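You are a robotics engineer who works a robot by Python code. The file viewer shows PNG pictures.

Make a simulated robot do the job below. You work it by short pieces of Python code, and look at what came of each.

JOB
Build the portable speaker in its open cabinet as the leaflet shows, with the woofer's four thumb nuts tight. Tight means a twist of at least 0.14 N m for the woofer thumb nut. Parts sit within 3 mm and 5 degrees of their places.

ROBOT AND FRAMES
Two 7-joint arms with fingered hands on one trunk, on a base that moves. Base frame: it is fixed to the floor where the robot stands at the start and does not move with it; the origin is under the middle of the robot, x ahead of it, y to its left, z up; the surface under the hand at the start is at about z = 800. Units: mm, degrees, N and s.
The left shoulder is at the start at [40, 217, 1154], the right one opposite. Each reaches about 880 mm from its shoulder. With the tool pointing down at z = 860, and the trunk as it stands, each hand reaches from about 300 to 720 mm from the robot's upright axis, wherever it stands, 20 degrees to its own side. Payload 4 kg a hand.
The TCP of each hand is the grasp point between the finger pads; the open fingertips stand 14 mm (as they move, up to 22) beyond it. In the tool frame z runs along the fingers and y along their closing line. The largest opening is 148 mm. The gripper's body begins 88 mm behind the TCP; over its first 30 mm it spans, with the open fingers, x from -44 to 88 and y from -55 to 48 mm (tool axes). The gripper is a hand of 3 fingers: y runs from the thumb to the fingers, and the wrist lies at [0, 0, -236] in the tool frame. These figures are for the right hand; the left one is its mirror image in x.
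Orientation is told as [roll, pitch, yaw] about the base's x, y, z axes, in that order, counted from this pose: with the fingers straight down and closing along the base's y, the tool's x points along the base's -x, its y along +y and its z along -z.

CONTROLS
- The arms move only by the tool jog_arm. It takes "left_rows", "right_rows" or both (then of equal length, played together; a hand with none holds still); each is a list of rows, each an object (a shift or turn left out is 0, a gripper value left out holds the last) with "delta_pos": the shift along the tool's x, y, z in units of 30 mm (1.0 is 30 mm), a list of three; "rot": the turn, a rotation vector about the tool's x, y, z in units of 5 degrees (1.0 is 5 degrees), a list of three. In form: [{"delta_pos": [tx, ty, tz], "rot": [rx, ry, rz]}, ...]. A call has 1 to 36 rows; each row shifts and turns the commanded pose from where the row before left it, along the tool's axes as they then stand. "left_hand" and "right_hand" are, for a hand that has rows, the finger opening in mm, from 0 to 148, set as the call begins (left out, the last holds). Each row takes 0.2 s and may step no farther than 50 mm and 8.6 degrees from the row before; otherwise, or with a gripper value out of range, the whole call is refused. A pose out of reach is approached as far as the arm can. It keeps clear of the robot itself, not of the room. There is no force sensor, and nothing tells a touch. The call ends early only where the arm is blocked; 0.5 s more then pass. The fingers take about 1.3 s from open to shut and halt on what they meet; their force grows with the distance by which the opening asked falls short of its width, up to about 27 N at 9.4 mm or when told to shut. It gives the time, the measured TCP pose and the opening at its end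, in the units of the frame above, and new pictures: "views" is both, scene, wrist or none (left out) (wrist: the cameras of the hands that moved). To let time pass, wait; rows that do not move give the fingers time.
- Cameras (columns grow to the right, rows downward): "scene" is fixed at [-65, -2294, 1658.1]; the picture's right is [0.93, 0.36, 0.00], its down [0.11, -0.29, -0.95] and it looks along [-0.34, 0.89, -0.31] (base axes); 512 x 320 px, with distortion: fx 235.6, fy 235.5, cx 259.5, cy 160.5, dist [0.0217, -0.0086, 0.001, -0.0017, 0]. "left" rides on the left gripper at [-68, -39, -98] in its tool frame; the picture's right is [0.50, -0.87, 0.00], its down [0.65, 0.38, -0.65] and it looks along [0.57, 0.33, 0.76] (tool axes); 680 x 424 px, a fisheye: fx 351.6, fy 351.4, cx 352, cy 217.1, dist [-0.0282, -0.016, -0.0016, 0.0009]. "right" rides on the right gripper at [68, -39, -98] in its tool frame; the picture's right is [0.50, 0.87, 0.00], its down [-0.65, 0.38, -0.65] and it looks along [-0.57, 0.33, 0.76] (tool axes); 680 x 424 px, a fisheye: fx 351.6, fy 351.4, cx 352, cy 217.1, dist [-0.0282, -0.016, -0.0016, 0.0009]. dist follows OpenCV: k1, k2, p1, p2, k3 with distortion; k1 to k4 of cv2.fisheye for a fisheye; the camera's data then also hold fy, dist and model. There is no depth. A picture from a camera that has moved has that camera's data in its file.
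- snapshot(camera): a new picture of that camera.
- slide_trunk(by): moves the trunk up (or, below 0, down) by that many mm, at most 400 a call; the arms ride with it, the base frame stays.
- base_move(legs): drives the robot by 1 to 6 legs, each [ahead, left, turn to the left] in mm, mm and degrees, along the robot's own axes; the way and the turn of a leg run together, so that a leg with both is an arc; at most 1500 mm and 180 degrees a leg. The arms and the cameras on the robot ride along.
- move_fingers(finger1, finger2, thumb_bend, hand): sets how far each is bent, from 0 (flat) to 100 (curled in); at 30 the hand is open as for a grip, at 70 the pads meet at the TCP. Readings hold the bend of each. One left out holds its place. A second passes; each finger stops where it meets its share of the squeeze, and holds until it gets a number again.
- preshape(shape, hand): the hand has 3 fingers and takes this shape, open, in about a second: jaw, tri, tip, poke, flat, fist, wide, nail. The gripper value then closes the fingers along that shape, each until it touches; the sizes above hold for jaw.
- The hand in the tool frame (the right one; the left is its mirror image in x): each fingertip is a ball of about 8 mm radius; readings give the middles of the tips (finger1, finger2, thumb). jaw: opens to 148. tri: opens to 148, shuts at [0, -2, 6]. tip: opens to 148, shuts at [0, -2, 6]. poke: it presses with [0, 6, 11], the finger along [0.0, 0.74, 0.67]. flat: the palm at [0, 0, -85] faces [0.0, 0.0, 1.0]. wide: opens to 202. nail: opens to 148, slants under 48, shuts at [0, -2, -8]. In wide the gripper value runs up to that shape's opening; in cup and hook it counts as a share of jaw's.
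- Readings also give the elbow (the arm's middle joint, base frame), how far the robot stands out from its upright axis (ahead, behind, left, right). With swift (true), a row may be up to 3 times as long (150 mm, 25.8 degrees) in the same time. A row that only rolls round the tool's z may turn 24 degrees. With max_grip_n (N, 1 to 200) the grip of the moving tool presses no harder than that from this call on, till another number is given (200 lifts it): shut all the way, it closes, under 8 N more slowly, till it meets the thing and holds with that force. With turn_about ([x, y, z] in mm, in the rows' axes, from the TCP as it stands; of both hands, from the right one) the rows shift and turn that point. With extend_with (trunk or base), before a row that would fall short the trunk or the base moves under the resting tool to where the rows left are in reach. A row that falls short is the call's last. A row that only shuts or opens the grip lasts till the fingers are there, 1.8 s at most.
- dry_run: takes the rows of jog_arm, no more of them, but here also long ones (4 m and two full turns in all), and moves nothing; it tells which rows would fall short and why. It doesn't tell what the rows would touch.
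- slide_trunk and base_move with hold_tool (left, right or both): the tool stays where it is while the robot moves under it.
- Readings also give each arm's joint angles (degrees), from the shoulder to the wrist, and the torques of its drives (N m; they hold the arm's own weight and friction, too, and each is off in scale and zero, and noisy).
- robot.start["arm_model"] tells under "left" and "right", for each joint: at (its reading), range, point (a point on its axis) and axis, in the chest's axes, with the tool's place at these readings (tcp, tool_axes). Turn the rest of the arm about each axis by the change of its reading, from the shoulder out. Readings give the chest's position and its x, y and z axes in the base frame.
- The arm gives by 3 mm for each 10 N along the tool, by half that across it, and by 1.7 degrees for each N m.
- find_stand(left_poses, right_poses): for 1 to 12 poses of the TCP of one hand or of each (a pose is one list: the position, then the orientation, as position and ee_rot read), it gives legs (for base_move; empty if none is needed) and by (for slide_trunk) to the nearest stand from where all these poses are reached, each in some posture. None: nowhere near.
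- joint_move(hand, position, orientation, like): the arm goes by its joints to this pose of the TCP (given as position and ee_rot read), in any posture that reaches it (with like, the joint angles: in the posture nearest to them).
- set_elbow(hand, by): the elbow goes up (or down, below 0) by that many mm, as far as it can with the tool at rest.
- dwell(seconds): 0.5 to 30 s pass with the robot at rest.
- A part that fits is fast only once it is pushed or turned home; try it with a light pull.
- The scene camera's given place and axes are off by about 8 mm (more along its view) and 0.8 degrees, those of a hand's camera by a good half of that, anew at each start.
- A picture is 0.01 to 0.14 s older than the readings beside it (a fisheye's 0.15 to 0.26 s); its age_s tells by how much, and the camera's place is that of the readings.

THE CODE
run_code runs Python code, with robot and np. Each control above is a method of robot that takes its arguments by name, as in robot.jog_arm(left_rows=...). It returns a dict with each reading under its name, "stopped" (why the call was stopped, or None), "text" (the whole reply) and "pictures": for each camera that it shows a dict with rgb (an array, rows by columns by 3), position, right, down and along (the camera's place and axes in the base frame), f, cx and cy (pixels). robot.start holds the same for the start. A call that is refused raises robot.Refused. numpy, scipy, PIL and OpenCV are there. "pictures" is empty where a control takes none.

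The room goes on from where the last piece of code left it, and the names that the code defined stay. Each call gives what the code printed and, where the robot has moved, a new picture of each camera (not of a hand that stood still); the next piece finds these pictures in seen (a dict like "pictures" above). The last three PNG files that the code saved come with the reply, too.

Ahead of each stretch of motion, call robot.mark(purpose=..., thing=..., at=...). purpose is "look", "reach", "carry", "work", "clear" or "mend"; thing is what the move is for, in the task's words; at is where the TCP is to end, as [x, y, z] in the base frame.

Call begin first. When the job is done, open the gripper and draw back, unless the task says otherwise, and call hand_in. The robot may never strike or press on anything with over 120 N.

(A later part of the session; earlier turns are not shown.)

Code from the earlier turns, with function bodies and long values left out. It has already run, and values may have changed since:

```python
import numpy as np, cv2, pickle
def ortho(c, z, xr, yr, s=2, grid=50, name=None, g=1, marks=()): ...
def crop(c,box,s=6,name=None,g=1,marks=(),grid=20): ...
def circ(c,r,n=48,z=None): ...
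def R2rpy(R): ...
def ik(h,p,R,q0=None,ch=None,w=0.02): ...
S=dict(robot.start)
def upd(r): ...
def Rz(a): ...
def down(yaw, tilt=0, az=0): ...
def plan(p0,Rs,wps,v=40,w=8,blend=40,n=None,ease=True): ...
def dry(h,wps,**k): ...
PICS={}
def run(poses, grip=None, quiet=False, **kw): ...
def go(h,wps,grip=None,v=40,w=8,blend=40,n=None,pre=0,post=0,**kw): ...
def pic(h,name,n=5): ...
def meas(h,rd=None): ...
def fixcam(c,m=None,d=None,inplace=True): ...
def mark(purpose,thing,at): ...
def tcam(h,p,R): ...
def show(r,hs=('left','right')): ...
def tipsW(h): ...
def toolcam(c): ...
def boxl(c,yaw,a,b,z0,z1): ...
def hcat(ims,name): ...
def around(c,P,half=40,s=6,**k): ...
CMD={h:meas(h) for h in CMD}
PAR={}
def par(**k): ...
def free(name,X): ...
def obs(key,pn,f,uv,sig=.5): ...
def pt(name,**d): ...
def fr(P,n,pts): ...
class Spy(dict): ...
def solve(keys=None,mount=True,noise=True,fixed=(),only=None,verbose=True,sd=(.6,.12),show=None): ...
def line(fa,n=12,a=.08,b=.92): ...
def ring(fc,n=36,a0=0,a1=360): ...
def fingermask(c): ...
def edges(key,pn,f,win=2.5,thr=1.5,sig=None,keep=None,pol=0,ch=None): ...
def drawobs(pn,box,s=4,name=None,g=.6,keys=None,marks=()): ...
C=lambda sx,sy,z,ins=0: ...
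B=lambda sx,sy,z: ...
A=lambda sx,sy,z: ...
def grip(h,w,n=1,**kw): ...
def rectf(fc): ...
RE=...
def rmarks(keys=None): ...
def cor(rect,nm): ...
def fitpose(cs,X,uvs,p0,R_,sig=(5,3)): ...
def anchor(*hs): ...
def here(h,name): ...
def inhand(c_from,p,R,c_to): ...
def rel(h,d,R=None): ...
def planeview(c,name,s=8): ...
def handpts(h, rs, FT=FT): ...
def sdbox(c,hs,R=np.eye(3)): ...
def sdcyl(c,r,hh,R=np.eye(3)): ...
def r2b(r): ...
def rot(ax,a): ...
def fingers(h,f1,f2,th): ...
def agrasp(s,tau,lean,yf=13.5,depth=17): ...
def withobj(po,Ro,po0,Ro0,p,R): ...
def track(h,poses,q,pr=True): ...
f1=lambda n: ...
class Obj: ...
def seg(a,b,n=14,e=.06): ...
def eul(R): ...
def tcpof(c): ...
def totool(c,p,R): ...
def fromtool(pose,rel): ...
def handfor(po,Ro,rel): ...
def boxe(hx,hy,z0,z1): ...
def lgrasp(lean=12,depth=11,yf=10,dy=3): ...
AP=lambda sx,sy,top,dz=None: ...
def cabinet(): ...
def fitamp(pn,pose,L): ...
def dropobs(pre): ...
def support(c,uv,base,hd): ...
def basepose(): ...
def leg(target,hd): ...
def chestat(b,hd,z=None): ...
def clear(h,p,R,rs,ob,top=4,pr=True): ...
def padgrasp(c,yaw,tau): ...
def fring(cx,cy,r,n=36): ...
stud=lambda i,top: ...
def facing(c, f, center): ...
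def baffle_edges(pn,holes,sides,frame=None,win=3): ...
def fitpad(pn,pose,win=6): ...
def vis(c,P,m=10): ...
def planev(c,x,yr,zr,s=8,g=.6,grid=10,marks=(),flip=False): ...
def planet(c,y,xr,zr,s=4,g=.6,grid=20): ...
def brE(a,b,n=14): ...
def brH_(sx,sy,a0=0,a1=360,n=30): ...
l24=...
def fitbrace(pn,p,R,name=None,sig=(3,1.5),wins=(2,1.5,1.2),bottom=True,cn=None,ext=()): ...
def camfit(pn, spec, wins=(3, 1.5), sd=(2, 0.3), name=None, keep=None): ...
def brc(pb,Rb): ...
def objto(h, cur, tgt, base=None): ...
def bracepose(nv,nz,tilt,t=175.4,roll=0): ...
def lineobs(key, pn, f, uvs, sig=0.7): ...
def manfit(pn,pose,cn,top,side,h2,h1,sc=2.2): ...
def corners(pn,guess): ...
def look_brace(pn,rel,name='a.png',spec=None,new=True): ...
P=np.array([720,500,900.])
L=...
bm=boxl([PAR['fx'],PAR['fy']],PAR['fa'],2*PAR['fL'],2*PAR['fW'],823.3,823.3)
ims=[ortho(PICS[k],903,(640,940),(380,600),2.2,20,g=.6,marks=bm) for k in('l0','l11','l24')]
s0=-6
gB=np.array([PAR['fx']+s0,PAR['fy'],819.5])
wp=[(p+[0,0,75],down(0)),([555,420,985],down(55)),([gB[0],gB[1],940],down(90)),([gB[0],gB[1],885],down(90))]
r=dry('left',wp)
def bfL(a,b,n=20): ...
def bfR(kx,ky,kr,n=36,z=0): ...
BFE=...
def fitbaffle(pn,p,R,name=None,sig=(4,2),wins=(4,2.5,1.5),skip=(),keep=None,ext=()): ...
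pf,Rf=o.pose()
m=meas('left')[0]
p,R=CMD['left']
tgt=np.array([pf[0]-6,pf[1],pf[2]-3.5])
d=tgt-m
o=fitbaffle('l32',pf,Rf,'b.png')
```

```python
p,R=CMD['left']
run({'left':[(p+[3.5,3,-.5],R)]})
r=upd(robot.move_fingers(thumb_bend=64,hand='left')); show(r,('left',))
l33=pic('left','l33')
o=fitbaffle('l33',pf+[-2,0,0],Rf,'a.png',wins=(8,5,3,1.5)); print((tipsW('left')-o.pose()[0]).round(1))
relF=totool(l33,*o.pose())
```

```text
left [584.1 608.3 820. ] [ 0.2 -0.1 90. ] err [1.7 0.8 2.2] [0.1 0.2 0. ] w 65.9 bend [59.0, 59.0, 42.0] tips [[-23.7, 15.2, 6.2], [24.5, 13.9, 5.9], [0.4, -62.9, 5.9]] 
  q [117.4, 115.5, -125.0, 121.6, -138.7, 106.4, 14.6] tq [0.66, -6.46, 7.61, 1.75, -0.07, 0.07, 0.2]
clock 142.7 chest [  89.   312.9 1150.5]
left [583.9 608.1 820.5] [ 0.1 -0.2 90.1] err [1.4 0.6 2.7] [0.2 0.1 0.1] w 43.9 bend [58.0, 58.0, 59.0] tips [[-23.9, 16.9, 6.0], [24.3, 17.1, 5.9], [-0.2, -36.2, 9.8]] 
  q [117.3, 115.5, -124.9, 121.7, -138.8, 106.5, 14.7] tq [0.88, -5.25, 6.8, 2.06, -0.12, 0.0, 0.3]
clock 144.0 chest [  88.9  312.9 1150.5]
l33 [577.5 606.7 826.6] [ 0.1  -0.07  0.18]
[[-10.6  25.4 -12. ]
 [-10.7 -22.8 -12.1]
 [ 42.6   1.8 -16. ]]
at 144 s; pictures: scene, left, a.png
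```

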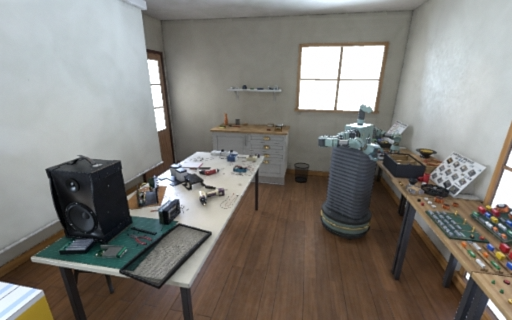

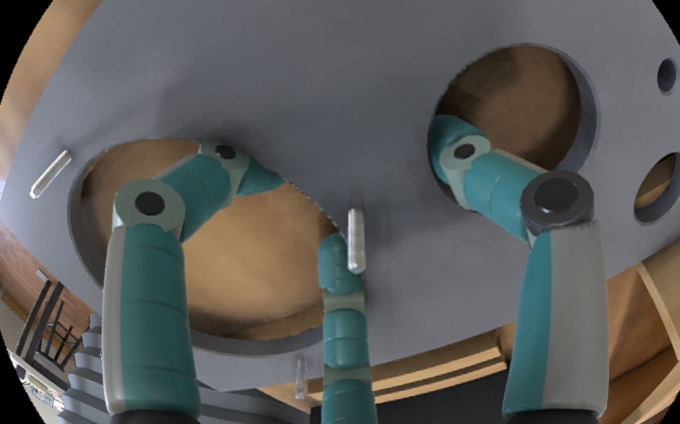

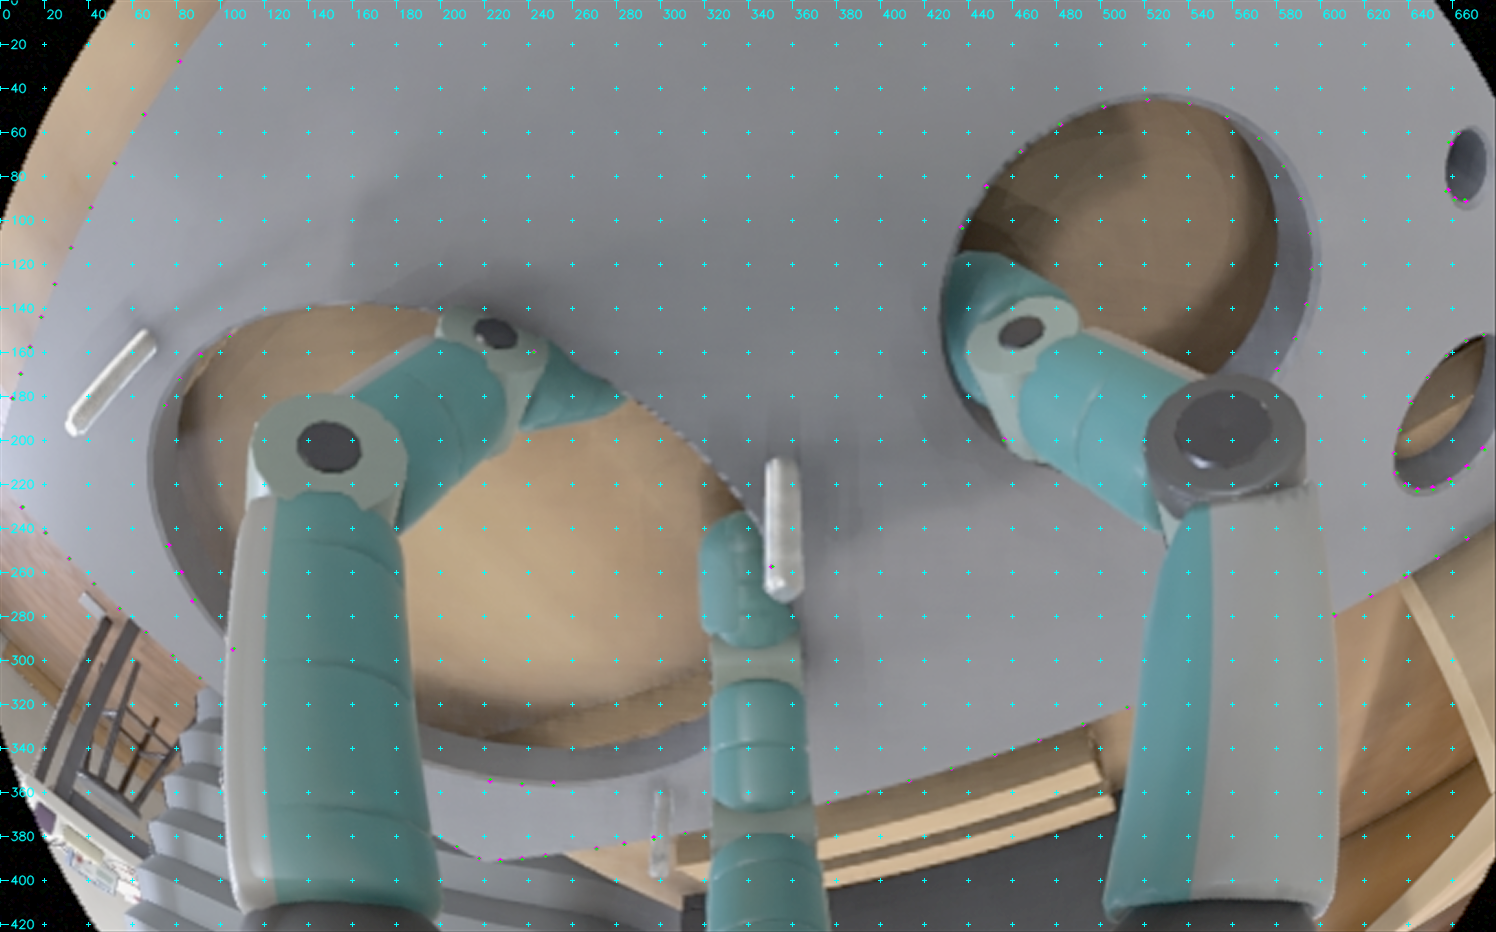

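```python
mark('carry','baffle',[530,196,930])
p,R=CMD['left']
go('left',[(p+[-4,2,22],R)],n=4)
l34=pic('left','l34')
o=fitbaffle('l34',*fromtool(tcpof(l34),relF),'a.png',wins=(8,5,3,1.5)); print((tipsW('left')-o.pose()[0]).round(1))
relF2=totool(l34,*o.pose()); print(relF2[0].round(1),eul(relF2[1]@relF[1].T))
```

```text
left [580.  609.8 843. ] [ 0.2 -0.1 90.1] err [1.6 0.3 3.2] [0.1 0.2 0.1] w 43.7 bend [59.0, 58.0, 59.0] tips [[-23.9, 16.9, 6.0], [24.3, 17.1, 5.9], [-0.2, -36.2, 9.8]] 
  q [114.5, 115.8, -119.0, 123.2, -137.8, 110.1, 13.0] tq [0.73, -6.11, 8.36, 2.07, -0.13, 0.06, 0.17]
clock 145.3 chest [  89.4  313.3 1150.5]
l34 [575.5 609.6 846.2] [-0.23  0.78  0.59]
[[-12.5  24.1  -9.1]
 [-12.6 -24.1  -9.1]
 [ 40.7   0.5 -13.2]]
[ 0.2  4.5 -3.2] [-0.75  0.23 -0.41]
at 145 s; pictures: scene, left, a.png
```

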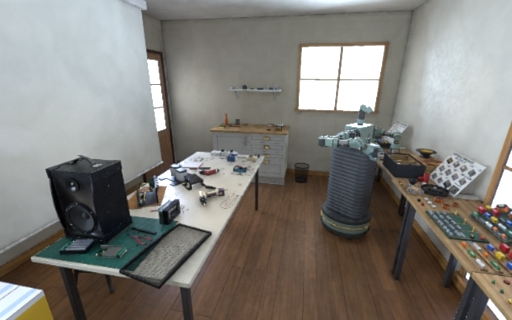

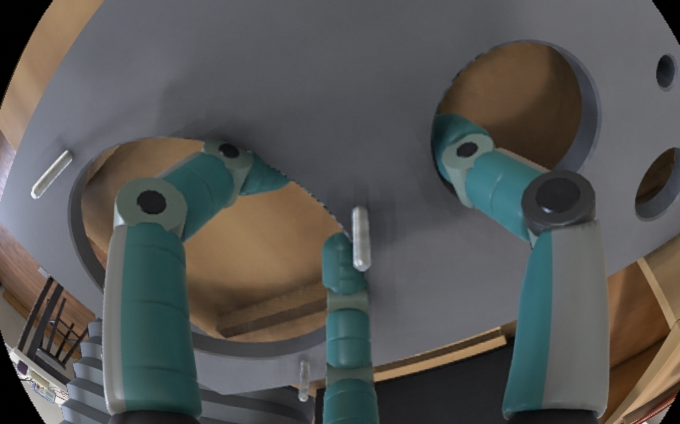

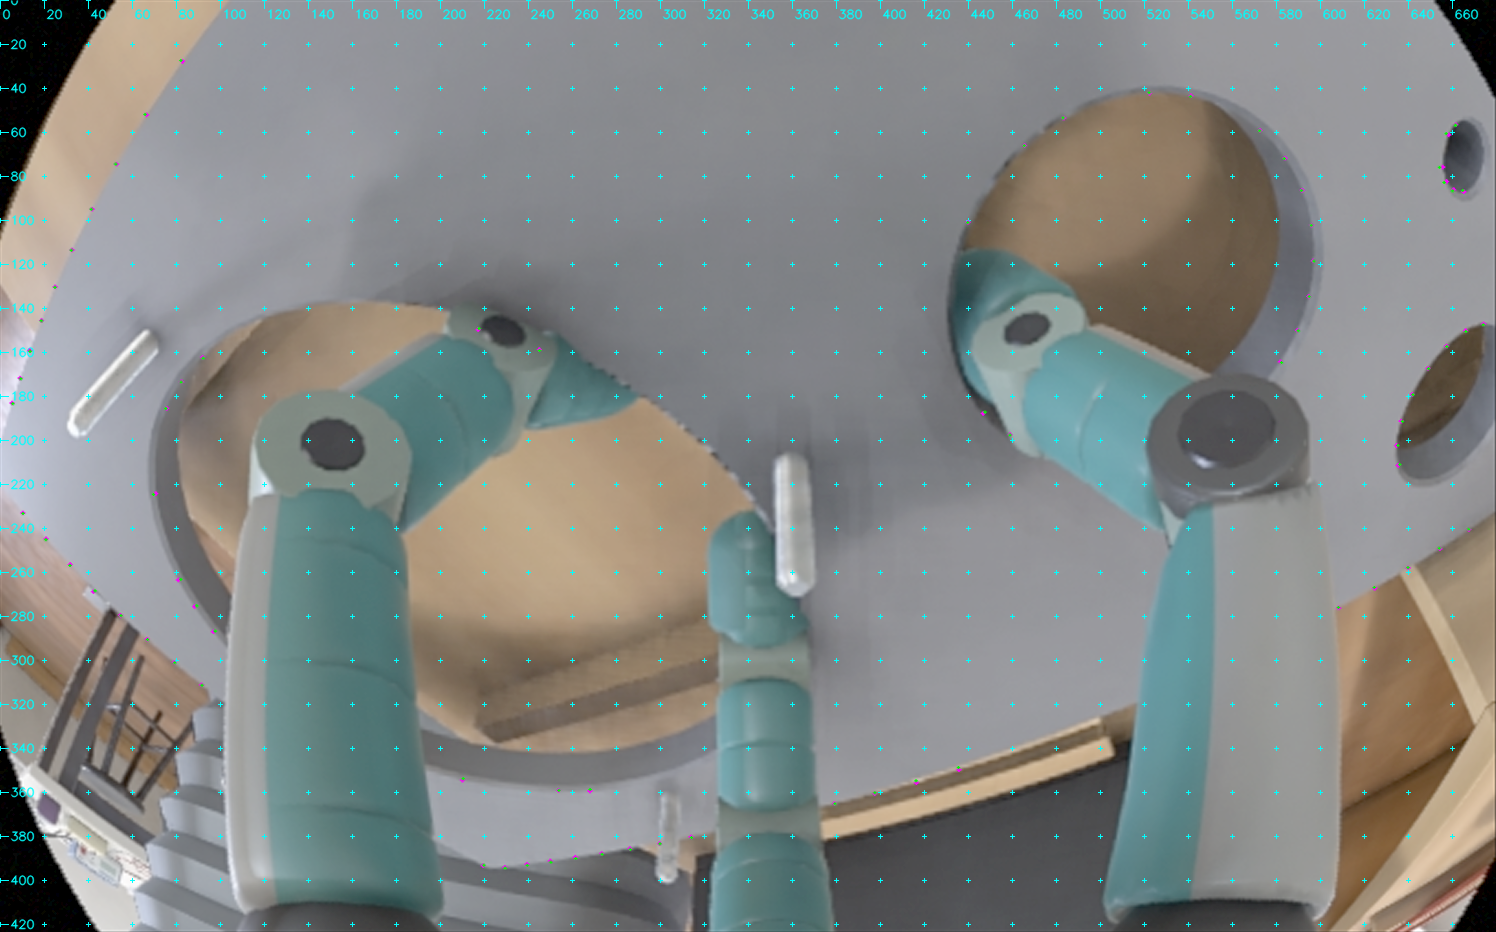

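```python
anchor('left')
pT,RT=handfor([530.1,199.8,935+12+26],Rz(-90.2),relF2); print(pT.round(1),R2rpy(RT).round(1))
p,R=CMD['left']
wp=[([530,622,1000],R),([530,430,1018],Rz(45)@RT),([pT[0],pT[1]+15,1005],RT),(pT,RT)]
ps=plan(p,R,wp,v=32,w=6,blend=40)
K=np.array([[x,y,z] for x in np.linspace(-177.3,177.3,15) for y in np.linspace(-107.7,107.7,9) for z in(-12,0)])
obs_=dict(woofer=sdcyl([807,400,938],95,38),riser=sdbox([807,296,850],[99,198,50]),cab=sdbox([530,200,868],[120,190,67]),shaft=sdcyl([530,63,900],4,49),trunk=sdcyl([88,313,800],241,400),leaf=sdbox([800,-120,900],[80,210,200]))
mins={}
for q in ps:
    po,Ro=fromtool(q,relF2); X=po+K@Ro.T
    for n,f in obs_.items(): mins[n]=min(mins.get(n,1e9),round(float(f(X).min()),1))
print(mins)
r=dry('left',wp,v=32,w=6)
if 'every row' in r['text'] and min(mins.values())>5:
    go('left',wp,v=32,w=6)
    l35=pic('left','l35')
    o=fitbaffle('l35',*fromtool(tcpof(l35),relF2),'a.png',wins=(8,5,3,1.5))
    relF3=totool(l35,*o.pose()); print(relF3[0].round(1),eul(relF3[1]@relF2[1].T))
    crop(l35,(0,0,680,424),2.2,'b.png',g=.6,grid=0,marks=[line(f,20,0,1)(PAR) for k in('co',) for f in RE[k].values()]);
```

```text
[530.3 195.3 969.8] [-0.6 -0.3 -0.7]
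{'woofer': 29.1, 'riser': 10.2, 'cab': 26.0, 'shaft': 13.5, 'trunk': 48.8, 'leaf': 57.2}
24 rows: every row is in reach
left fingertips at the last pose, as now bent (base frame): [[510.0, 301.0, 963.0], [463.0, 294.0, 963.0], [494.0, 245.0, 960.0]]
left [528.7 194.6 970.4] [-0.6 -0.1 -0.5] err [-1.6 -0.7  0.6] [-0.   0.2  0.2] w 42.6 bend [59.0, 59.0, 59.0] tips [[-22.4, 17.5, 6.3], [23.5, 16.5, 5.9], [-0.2, -36.2, 9.8]] 
  q [94.0, 43.3, -83.9, 120.3, -123.1, 117.5, -14.2] tq [16.95, 0.59, 8.62, 0.25, -0.24, -0.17, 0.24]
clock 150.7 chest [  90.3  310.8 1150.2]
l35 [528.8 198.5 975.2] [ -0.19  -1.22 -90.06]
[-0.2  3.8 -4.9] [ 1.2  -0.06  0.05]
at 151 s; pictures: scene, left, a.png, b.png
```

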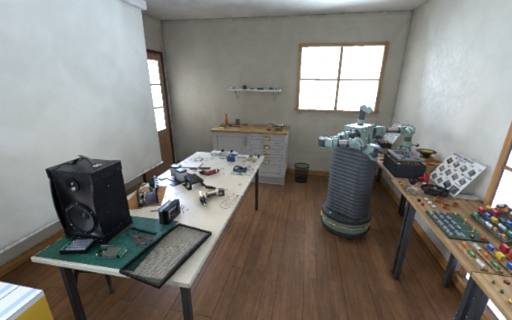

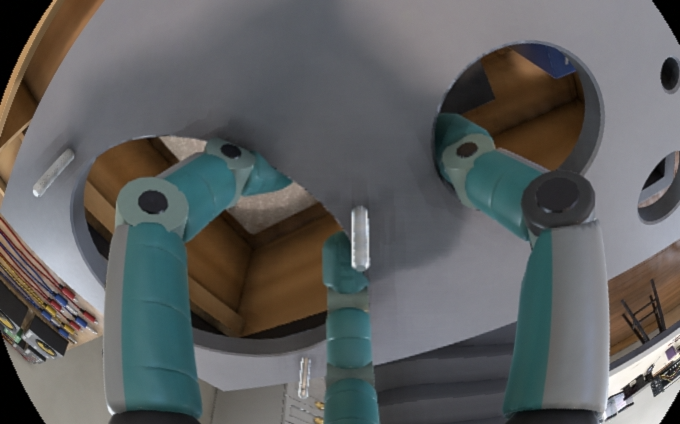

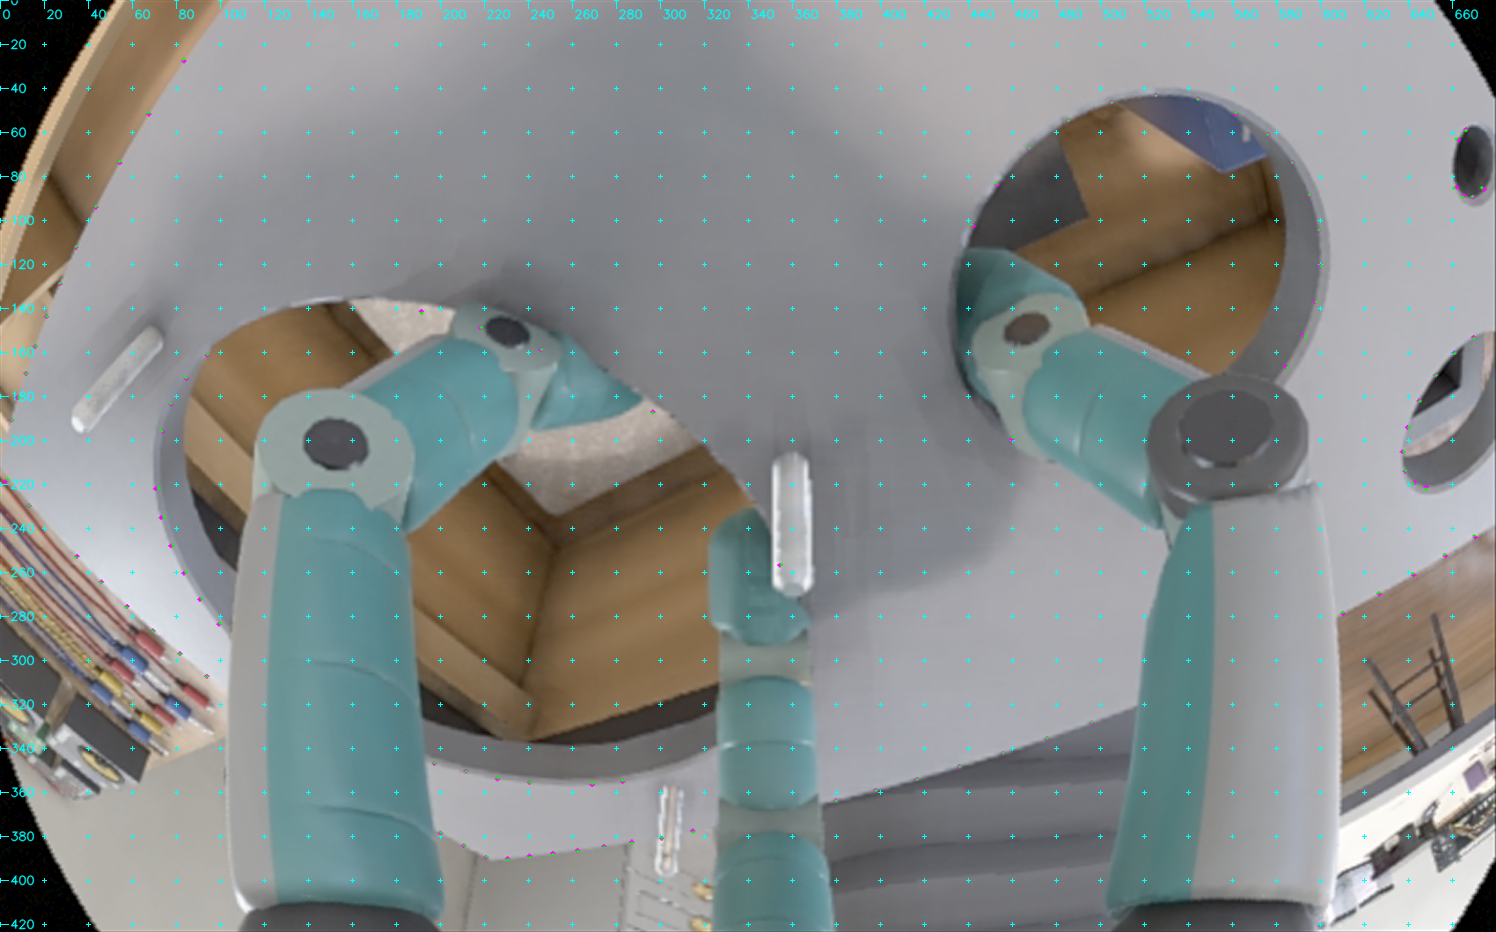

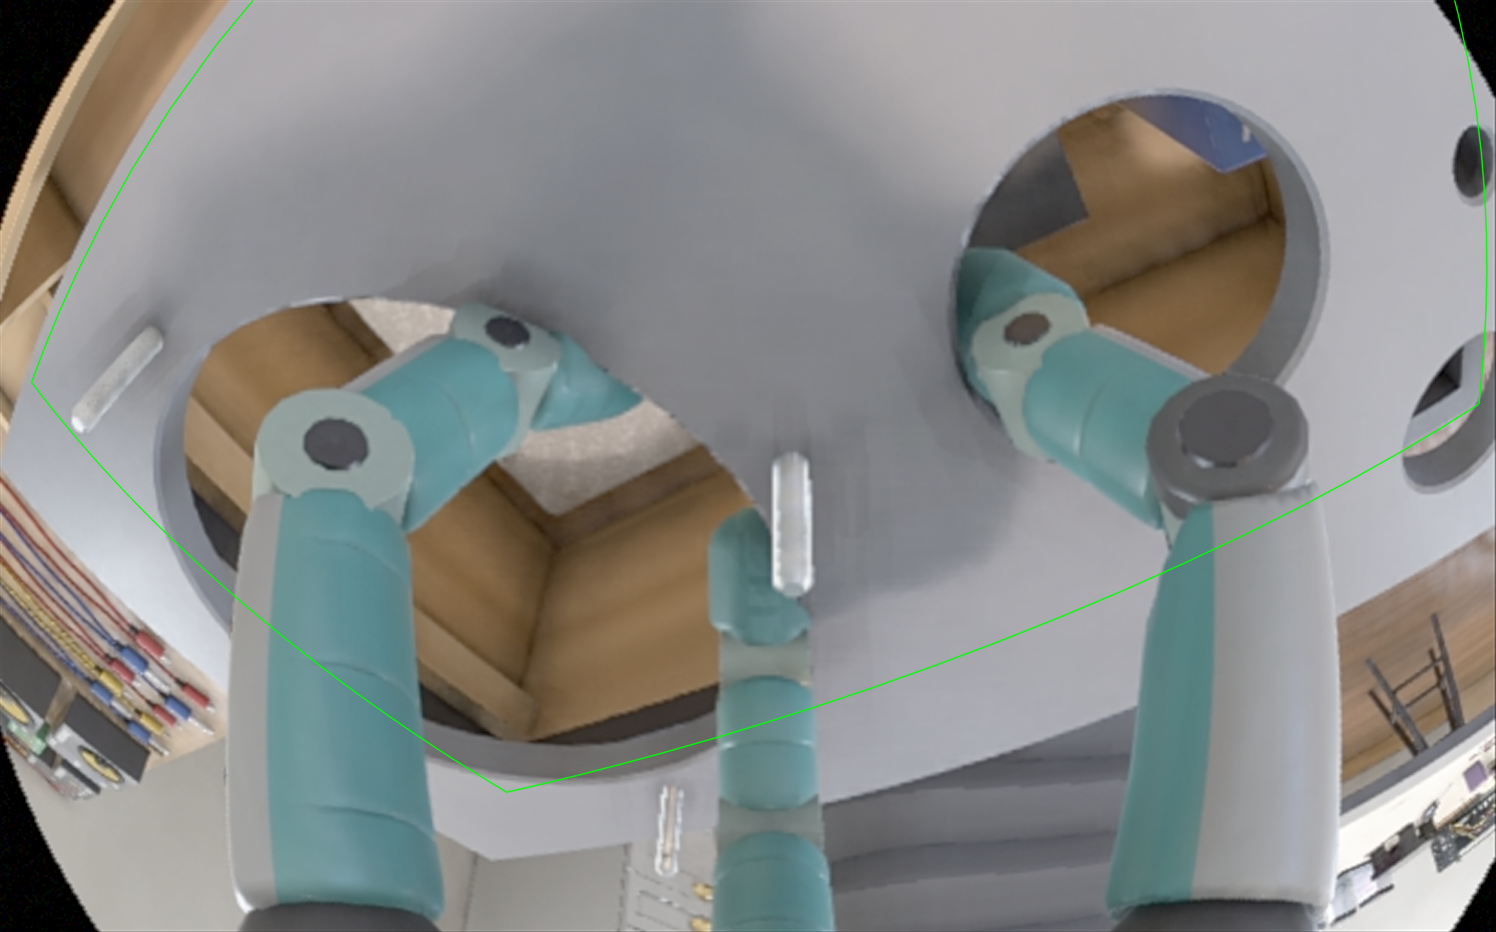

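```python
ims=[]
for k in('l10','l20','l24','l25','l29'):
    c=PICS[k]; ims.append(around(c,[530,64,930],36,4.2,g=.6,marks=[circ([530,64.7,949],3),circ([530,64.7,923],5.5),circ([530,64.7,907],5.5)],grid=10))
hcat(ims,'a.png')
RE['cb']=rectf(lambda sx,sy:C(sx,sy,'cz','wall')) if False else None
RE.pop('cb')
def cabrect(ins,z):
    def P_(sx,sy): return lambda P:fr(P,'c',[[sx*(P['cW']-ins[0]),sy*(P['cL']-ins[1]),z]])
    k={'N':((-1,-1),(-1,1)),'F':((1,-1),(1,1)),'R':((-1,-1),(1,-1)),'L':((-1,1),(1,1))}
    return {n:(lambda P,a=P_(*a),b=P_(*b):np.vstack([a(P),b(P)])) for n,(a,b) in k.items()}
RE['cb']=cabrect((PAR['wall'],PAR['wall']),922.9); RE['cf']=cabrect((PAR['wall'],PAR['wall']),812.5)
mk=[line(f,20,0,1)(PAR) for k in('ci','cb','cf') for f in RE[k].values()]
crop(l35,(0,0,680,424),2.2,'b.png',g=.6,grid=0,marks=mk);
crop(l24,(0,0,680,424),2.2,'c.png',g=.6,grid=0,marks=mk);
```

```text
at 151 s; pictures: a.png, b.png, c.png
```

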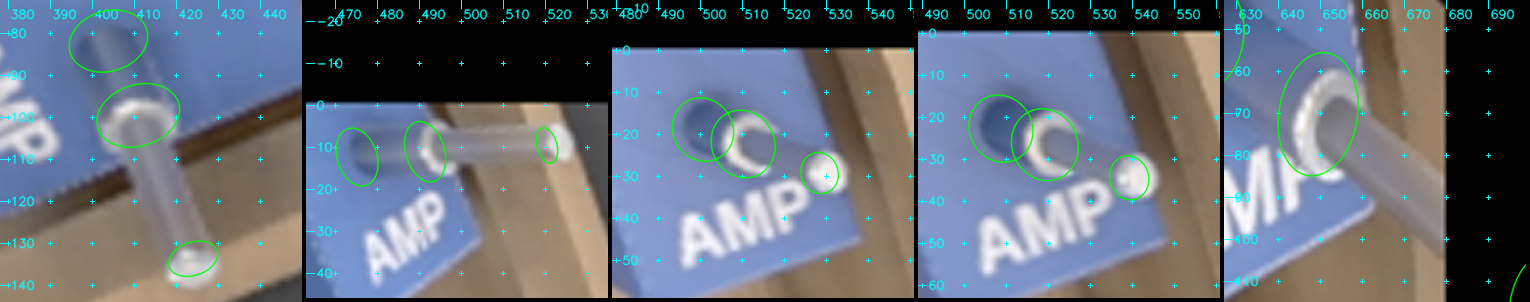

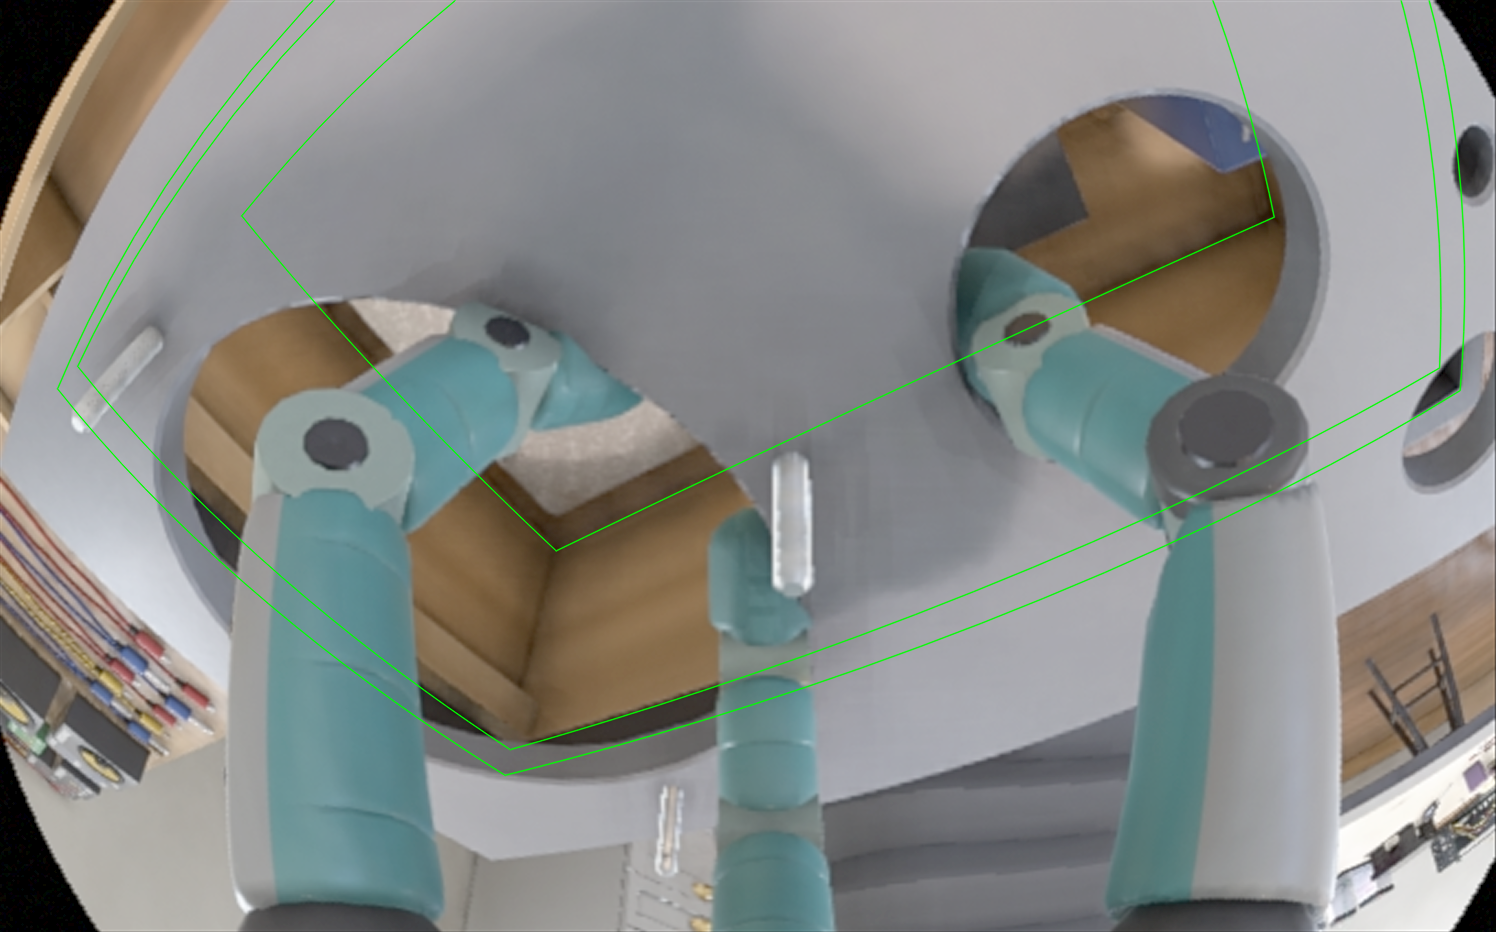

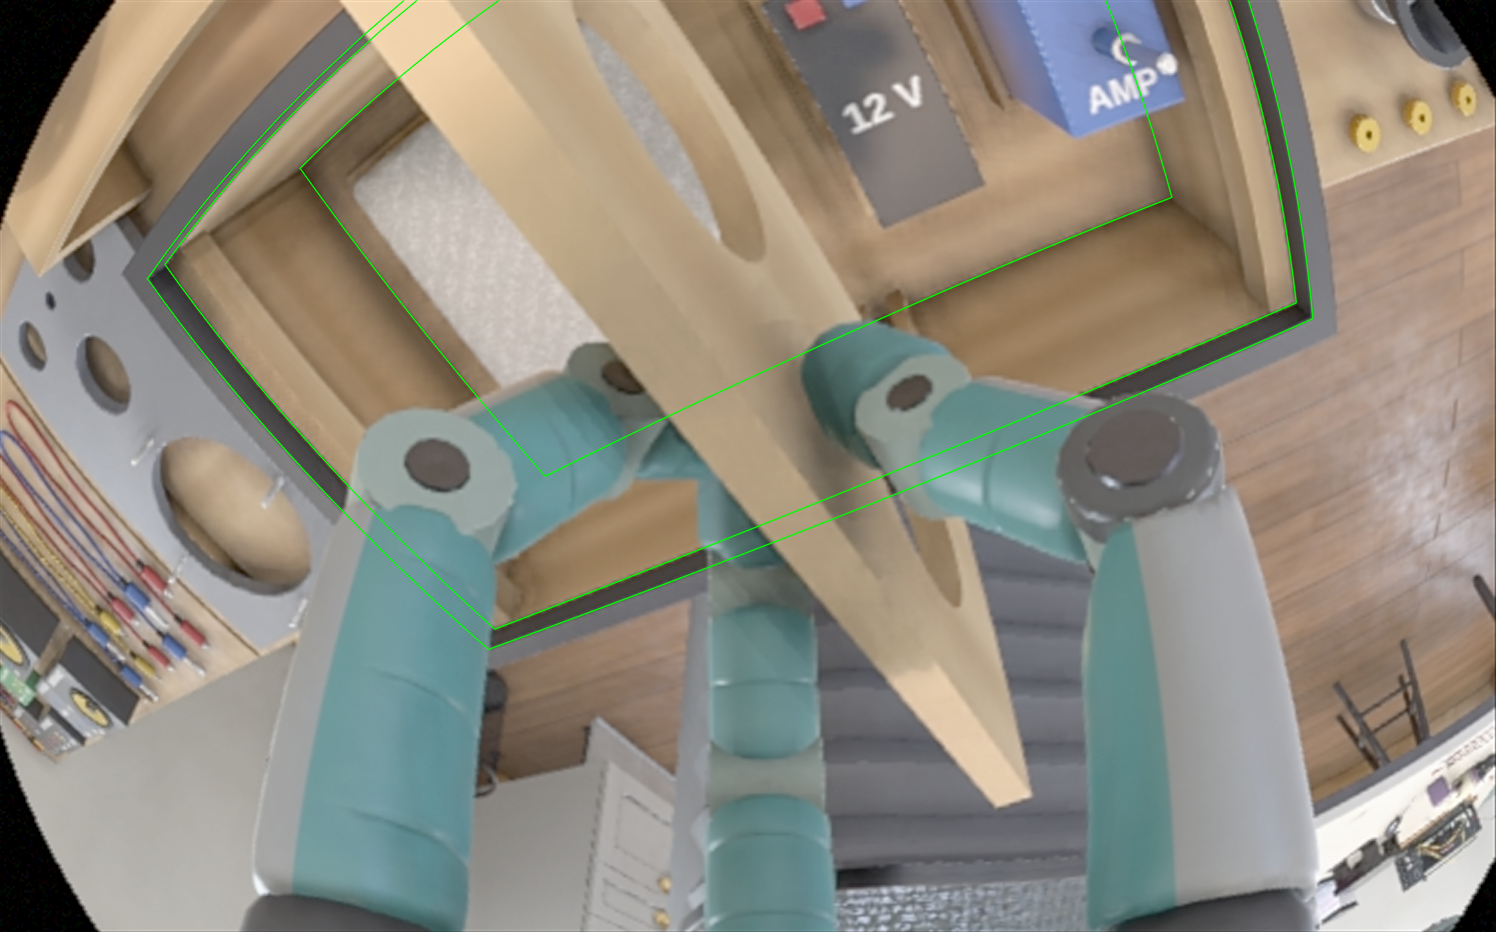

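```python
def bafpose(dv,dt,z,pl,pw):
    # NL bottom corner offset from its final place, its height; pl, pw: slopes (deg) along length, across
    R=Rz(-90.2)@rot([0,1,0],-pl)@rot([1,0,0],pw)
    return np.array([423.0+dv,377.3+dt,z])-R@[-PAR['fL'],-PAR['fW'],-12],R
def bfc(p,R):
    o={n:(p+R@[sx*PAR['fL'],sy*PAR['fW'],-12]).round(1).tolist() for n,sx,sy in(('NL',-1,-1),('NR',1,-1),('FL',-1,1),('FR',1,1))}
    print(o,'knob hole',(p+R@[PAR['fkx'],0,-12]).round(1))
cur=o.pose(); bfc(*cur); bfc(*bafpose(2,-2,931,1.2,1.8))
t1=objto('left',cur,bafpose(1,-1,940,1.2,1.8)); t2=objto('left',cur,bafpose(2,-2,931.5,1.2,1.8))
go('left',[t1,t2],v=8,blend=2)
def look_baf(pn,rel,wins=(6,4,2.5,1.5)):
    c=pic('left',pn)
    o=fitbaffle(pn,*fromtool(tcpof(c),rel),None,wins=wins)
    rl=totool(c,*o.pose()); print('in hand',rl[0].round(1),eul(rl[1]@rel[1].T)); bfc(*o.pose())
    drawobs(pn,(0,0,680,424),2.2,'a.png',keys=lambda k:k[0].startswith(o.n+':'),marks=[line(f,20,0,1)(PAR) for k in('co','cb','cf') for f in RE[k].values()])
    return o.pose(),rl
cur,relF4=look_baf('l36',relF3)
```

```text
{'NL': [421.5, 375.5, 959.8], 'NR': [421.1, 21.1, 967.3], 'FL': [636.5, 375.3, 959.1], 'FR': [636.1, 20.9, 966.6]} knob hole [528.7  63.3 966.1]
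{'NL': [425.0, 375.3, 931.0], 'NR': [423.8, 20.9, 938.4], 'FL': [640.0, 374.7, 937.8], 'FR': [638.7, 20.3, 945.2]} knob hole [531.4  62.9 940.9]
left [531.8 195.4 944.6] [-0.4 -2.2 -0.6] err [-1.2  0.6 -0.6] [0.1 0.1 0.2] w 42.5 bend [59.0, 59.0, 59.0] tips [[-23.2, 15.8, 6.2], [23.5, 16.5, 5.9], [-0.2, -36.2, 9.8]] 
  q [91.6, 43.1, -86.0, 121.8, -127.0, 115.6, -12.1] tq [17.19, 0.95, 8.85, -0.08, -0.34, -0.19, 0.22]
clock 152.3 chest [  90.3  310.9 1150.2]
l36 [530.9 199.1 949. ] [  1.87  -1.13 -90.36]
in hand [ 0.8  3.6 -4.5] [0.1  0.04 0.16]
{'NL': [425.0, 376.7, 930.0], 'NR': [422.7, 22.3, 937.0], 'FL': [639.9, 375.5, 937.0], 'FR': [637.7, 21.1, 944.0]} knob hole [530.5  64.  939.7]
at 152 s; pictures: scene, left, a.png
```

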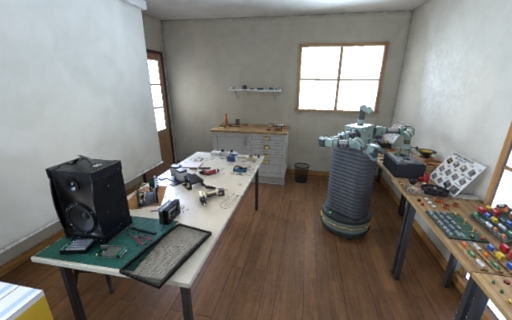

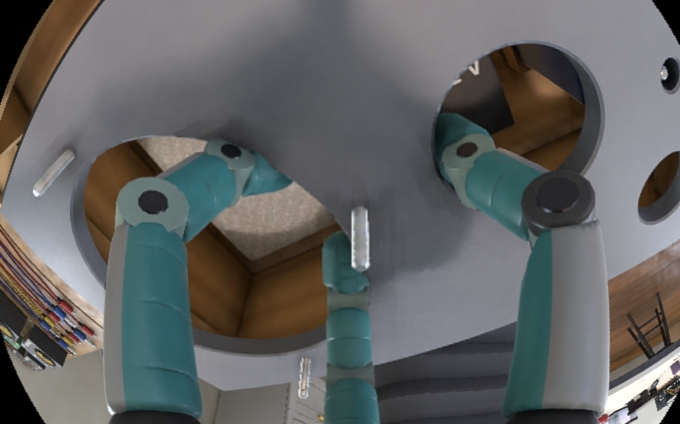

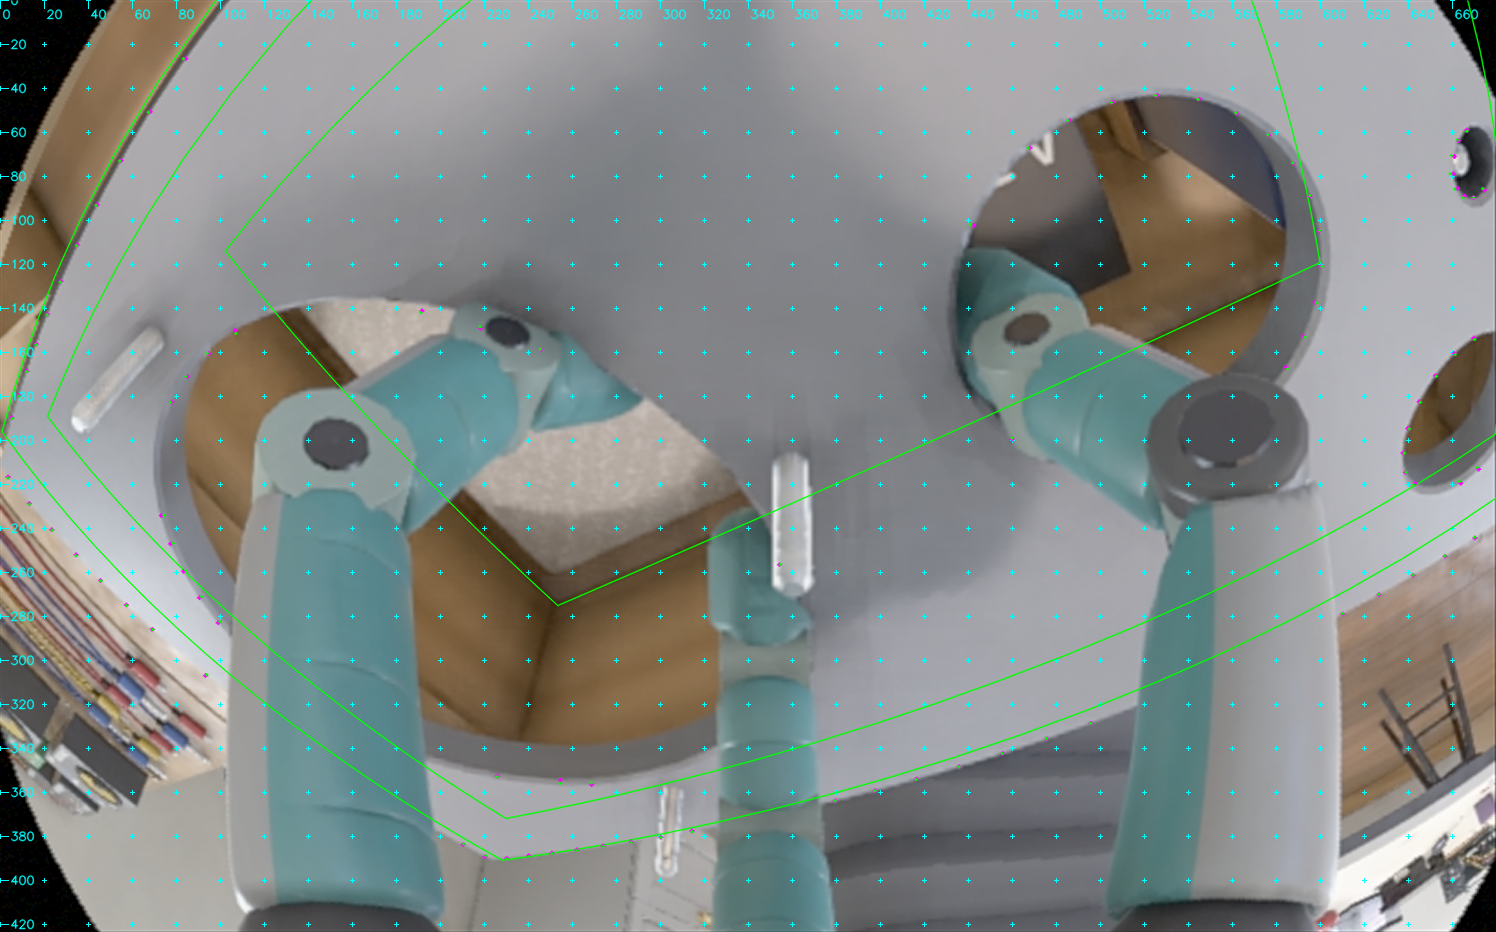

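```python
ps=[objto('left',cur,bafpose(-1.5,1.6,930.5,1.15,1.85))]*2+[objto('left',cur,bafpose(-1.5,1.6,930.5,.8,1.2)),objto('left',cur,bafpose(-1.5,1.6,930.3,.4,.6)),objto('left',cur,bafpose(-1.2,1.2,930,0,0))]
run({'left':ps})
cur,relF5=look_baf('l37',relF4)
```

```text
left [528.6 197.7 937.5] [ 0.4 -0.5 -0.4] err [-2.2  1.  -0.6] [-0.2 -0.   0.3] w 42.5 bend [59.0, 59.0, 59.0] tips [[-23.2, 15.8, 6.2], [23.5, 16.5, 5.9], [-0.2, -36.2, 9.8]] 
  q [90.6, 43.2, -86.1, 121.0, -126.0, 115.2, -12.6] tq [17.09, 0.3, 8.82, 0.47, -0.03, -0.1, 0.2]
clock 154.1 chest [  90.5  311.  1150.2]
l37 [528.8 200.7 943.3] [ -0.17  -0.67 -89.74]
in hand [-0.3  3.1 -5.8] [ 0.35  0.34 -0.38]
{'NL': [420.4, 377.4, 929.6], 'NR': [422.1, 22.9, 933.7], 'FL': [635.5, 378.3, 929.0], 'FR': [637.1, 23.8, 933.1]} knob hole [529.4  65.7 932.9]
at 154 s; pictures: scene, left, a.png
```

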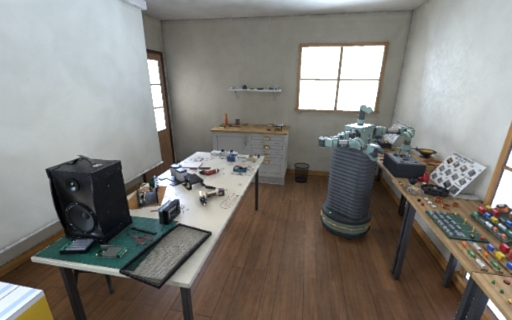

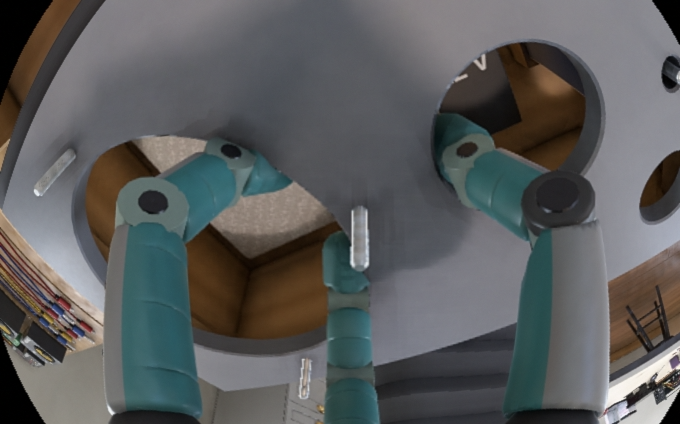

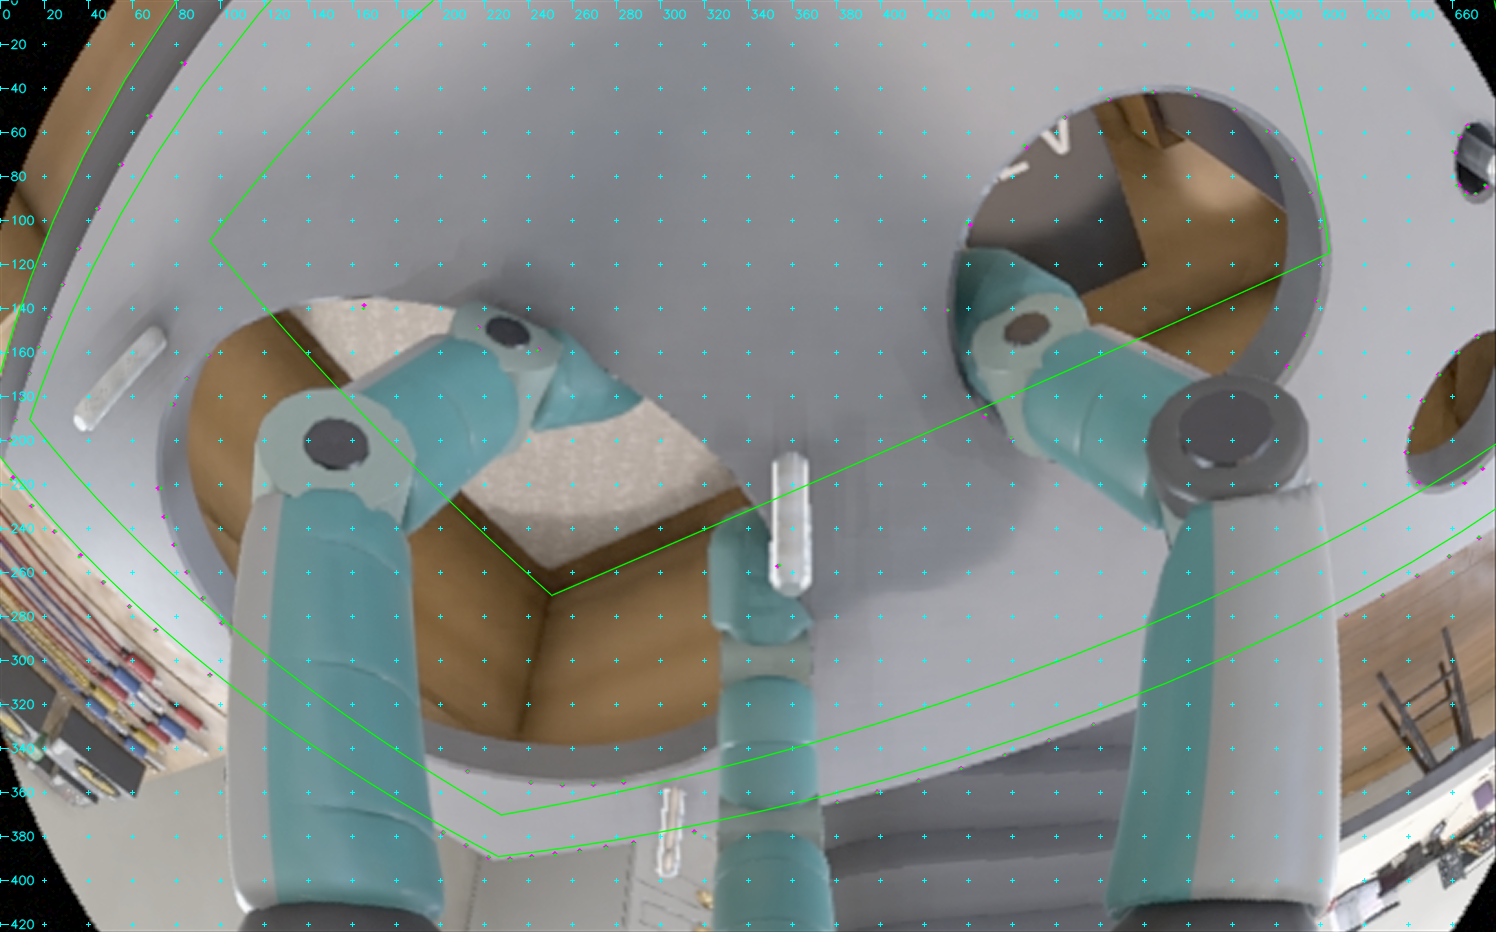

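```python
t=objto('left',cur,(cur[0]+[.5,0,-5],Rz(-89.9)@rot([0,1,0],-.2)))
run({'left':plan(*CMD['left'],[t],n=3)})
cur,relF6=look_baf('l38',relF5)
```

```text
left [529.6 195.5 933.4] [ 0.9 -0.6 -0.8] err [-1.6 -1.2  0.3] [-0.1  0.   0. ] w 42.5 bend [59.0, 59.0, 59.0] tips [[-23.3, 17.7, 5.7], [23.5, 16.5, 5.9], [-0.2, -36.2, 9.8]] 
  q [90.5, 42.7, -86.7, 120.7, -126.4, 115.3, -12.8] tq [17.48, 1.27, 9.26, 0.24, -0.07, -0.26, 0.14]
clock 155.1 chest [  90.3  310.9 1150.2]
l38 [528.5 200.7 938.8] [  0.19  -0.17 -89.47]
in hand [ 1.1  5.2 -5.3] [-0.   -0.24 -0.67]
{'NL': [419.4, 376.9, 925.9], 'NR': [422.6, 22.4, 926.9], 'FL': [634.4, 378.9, 926.6], 'FR': [637.7, 24.4, 927.6]} knob hole [529.8  65.7 927.2]
at 155 s; pictures: scene, left, a.png
```

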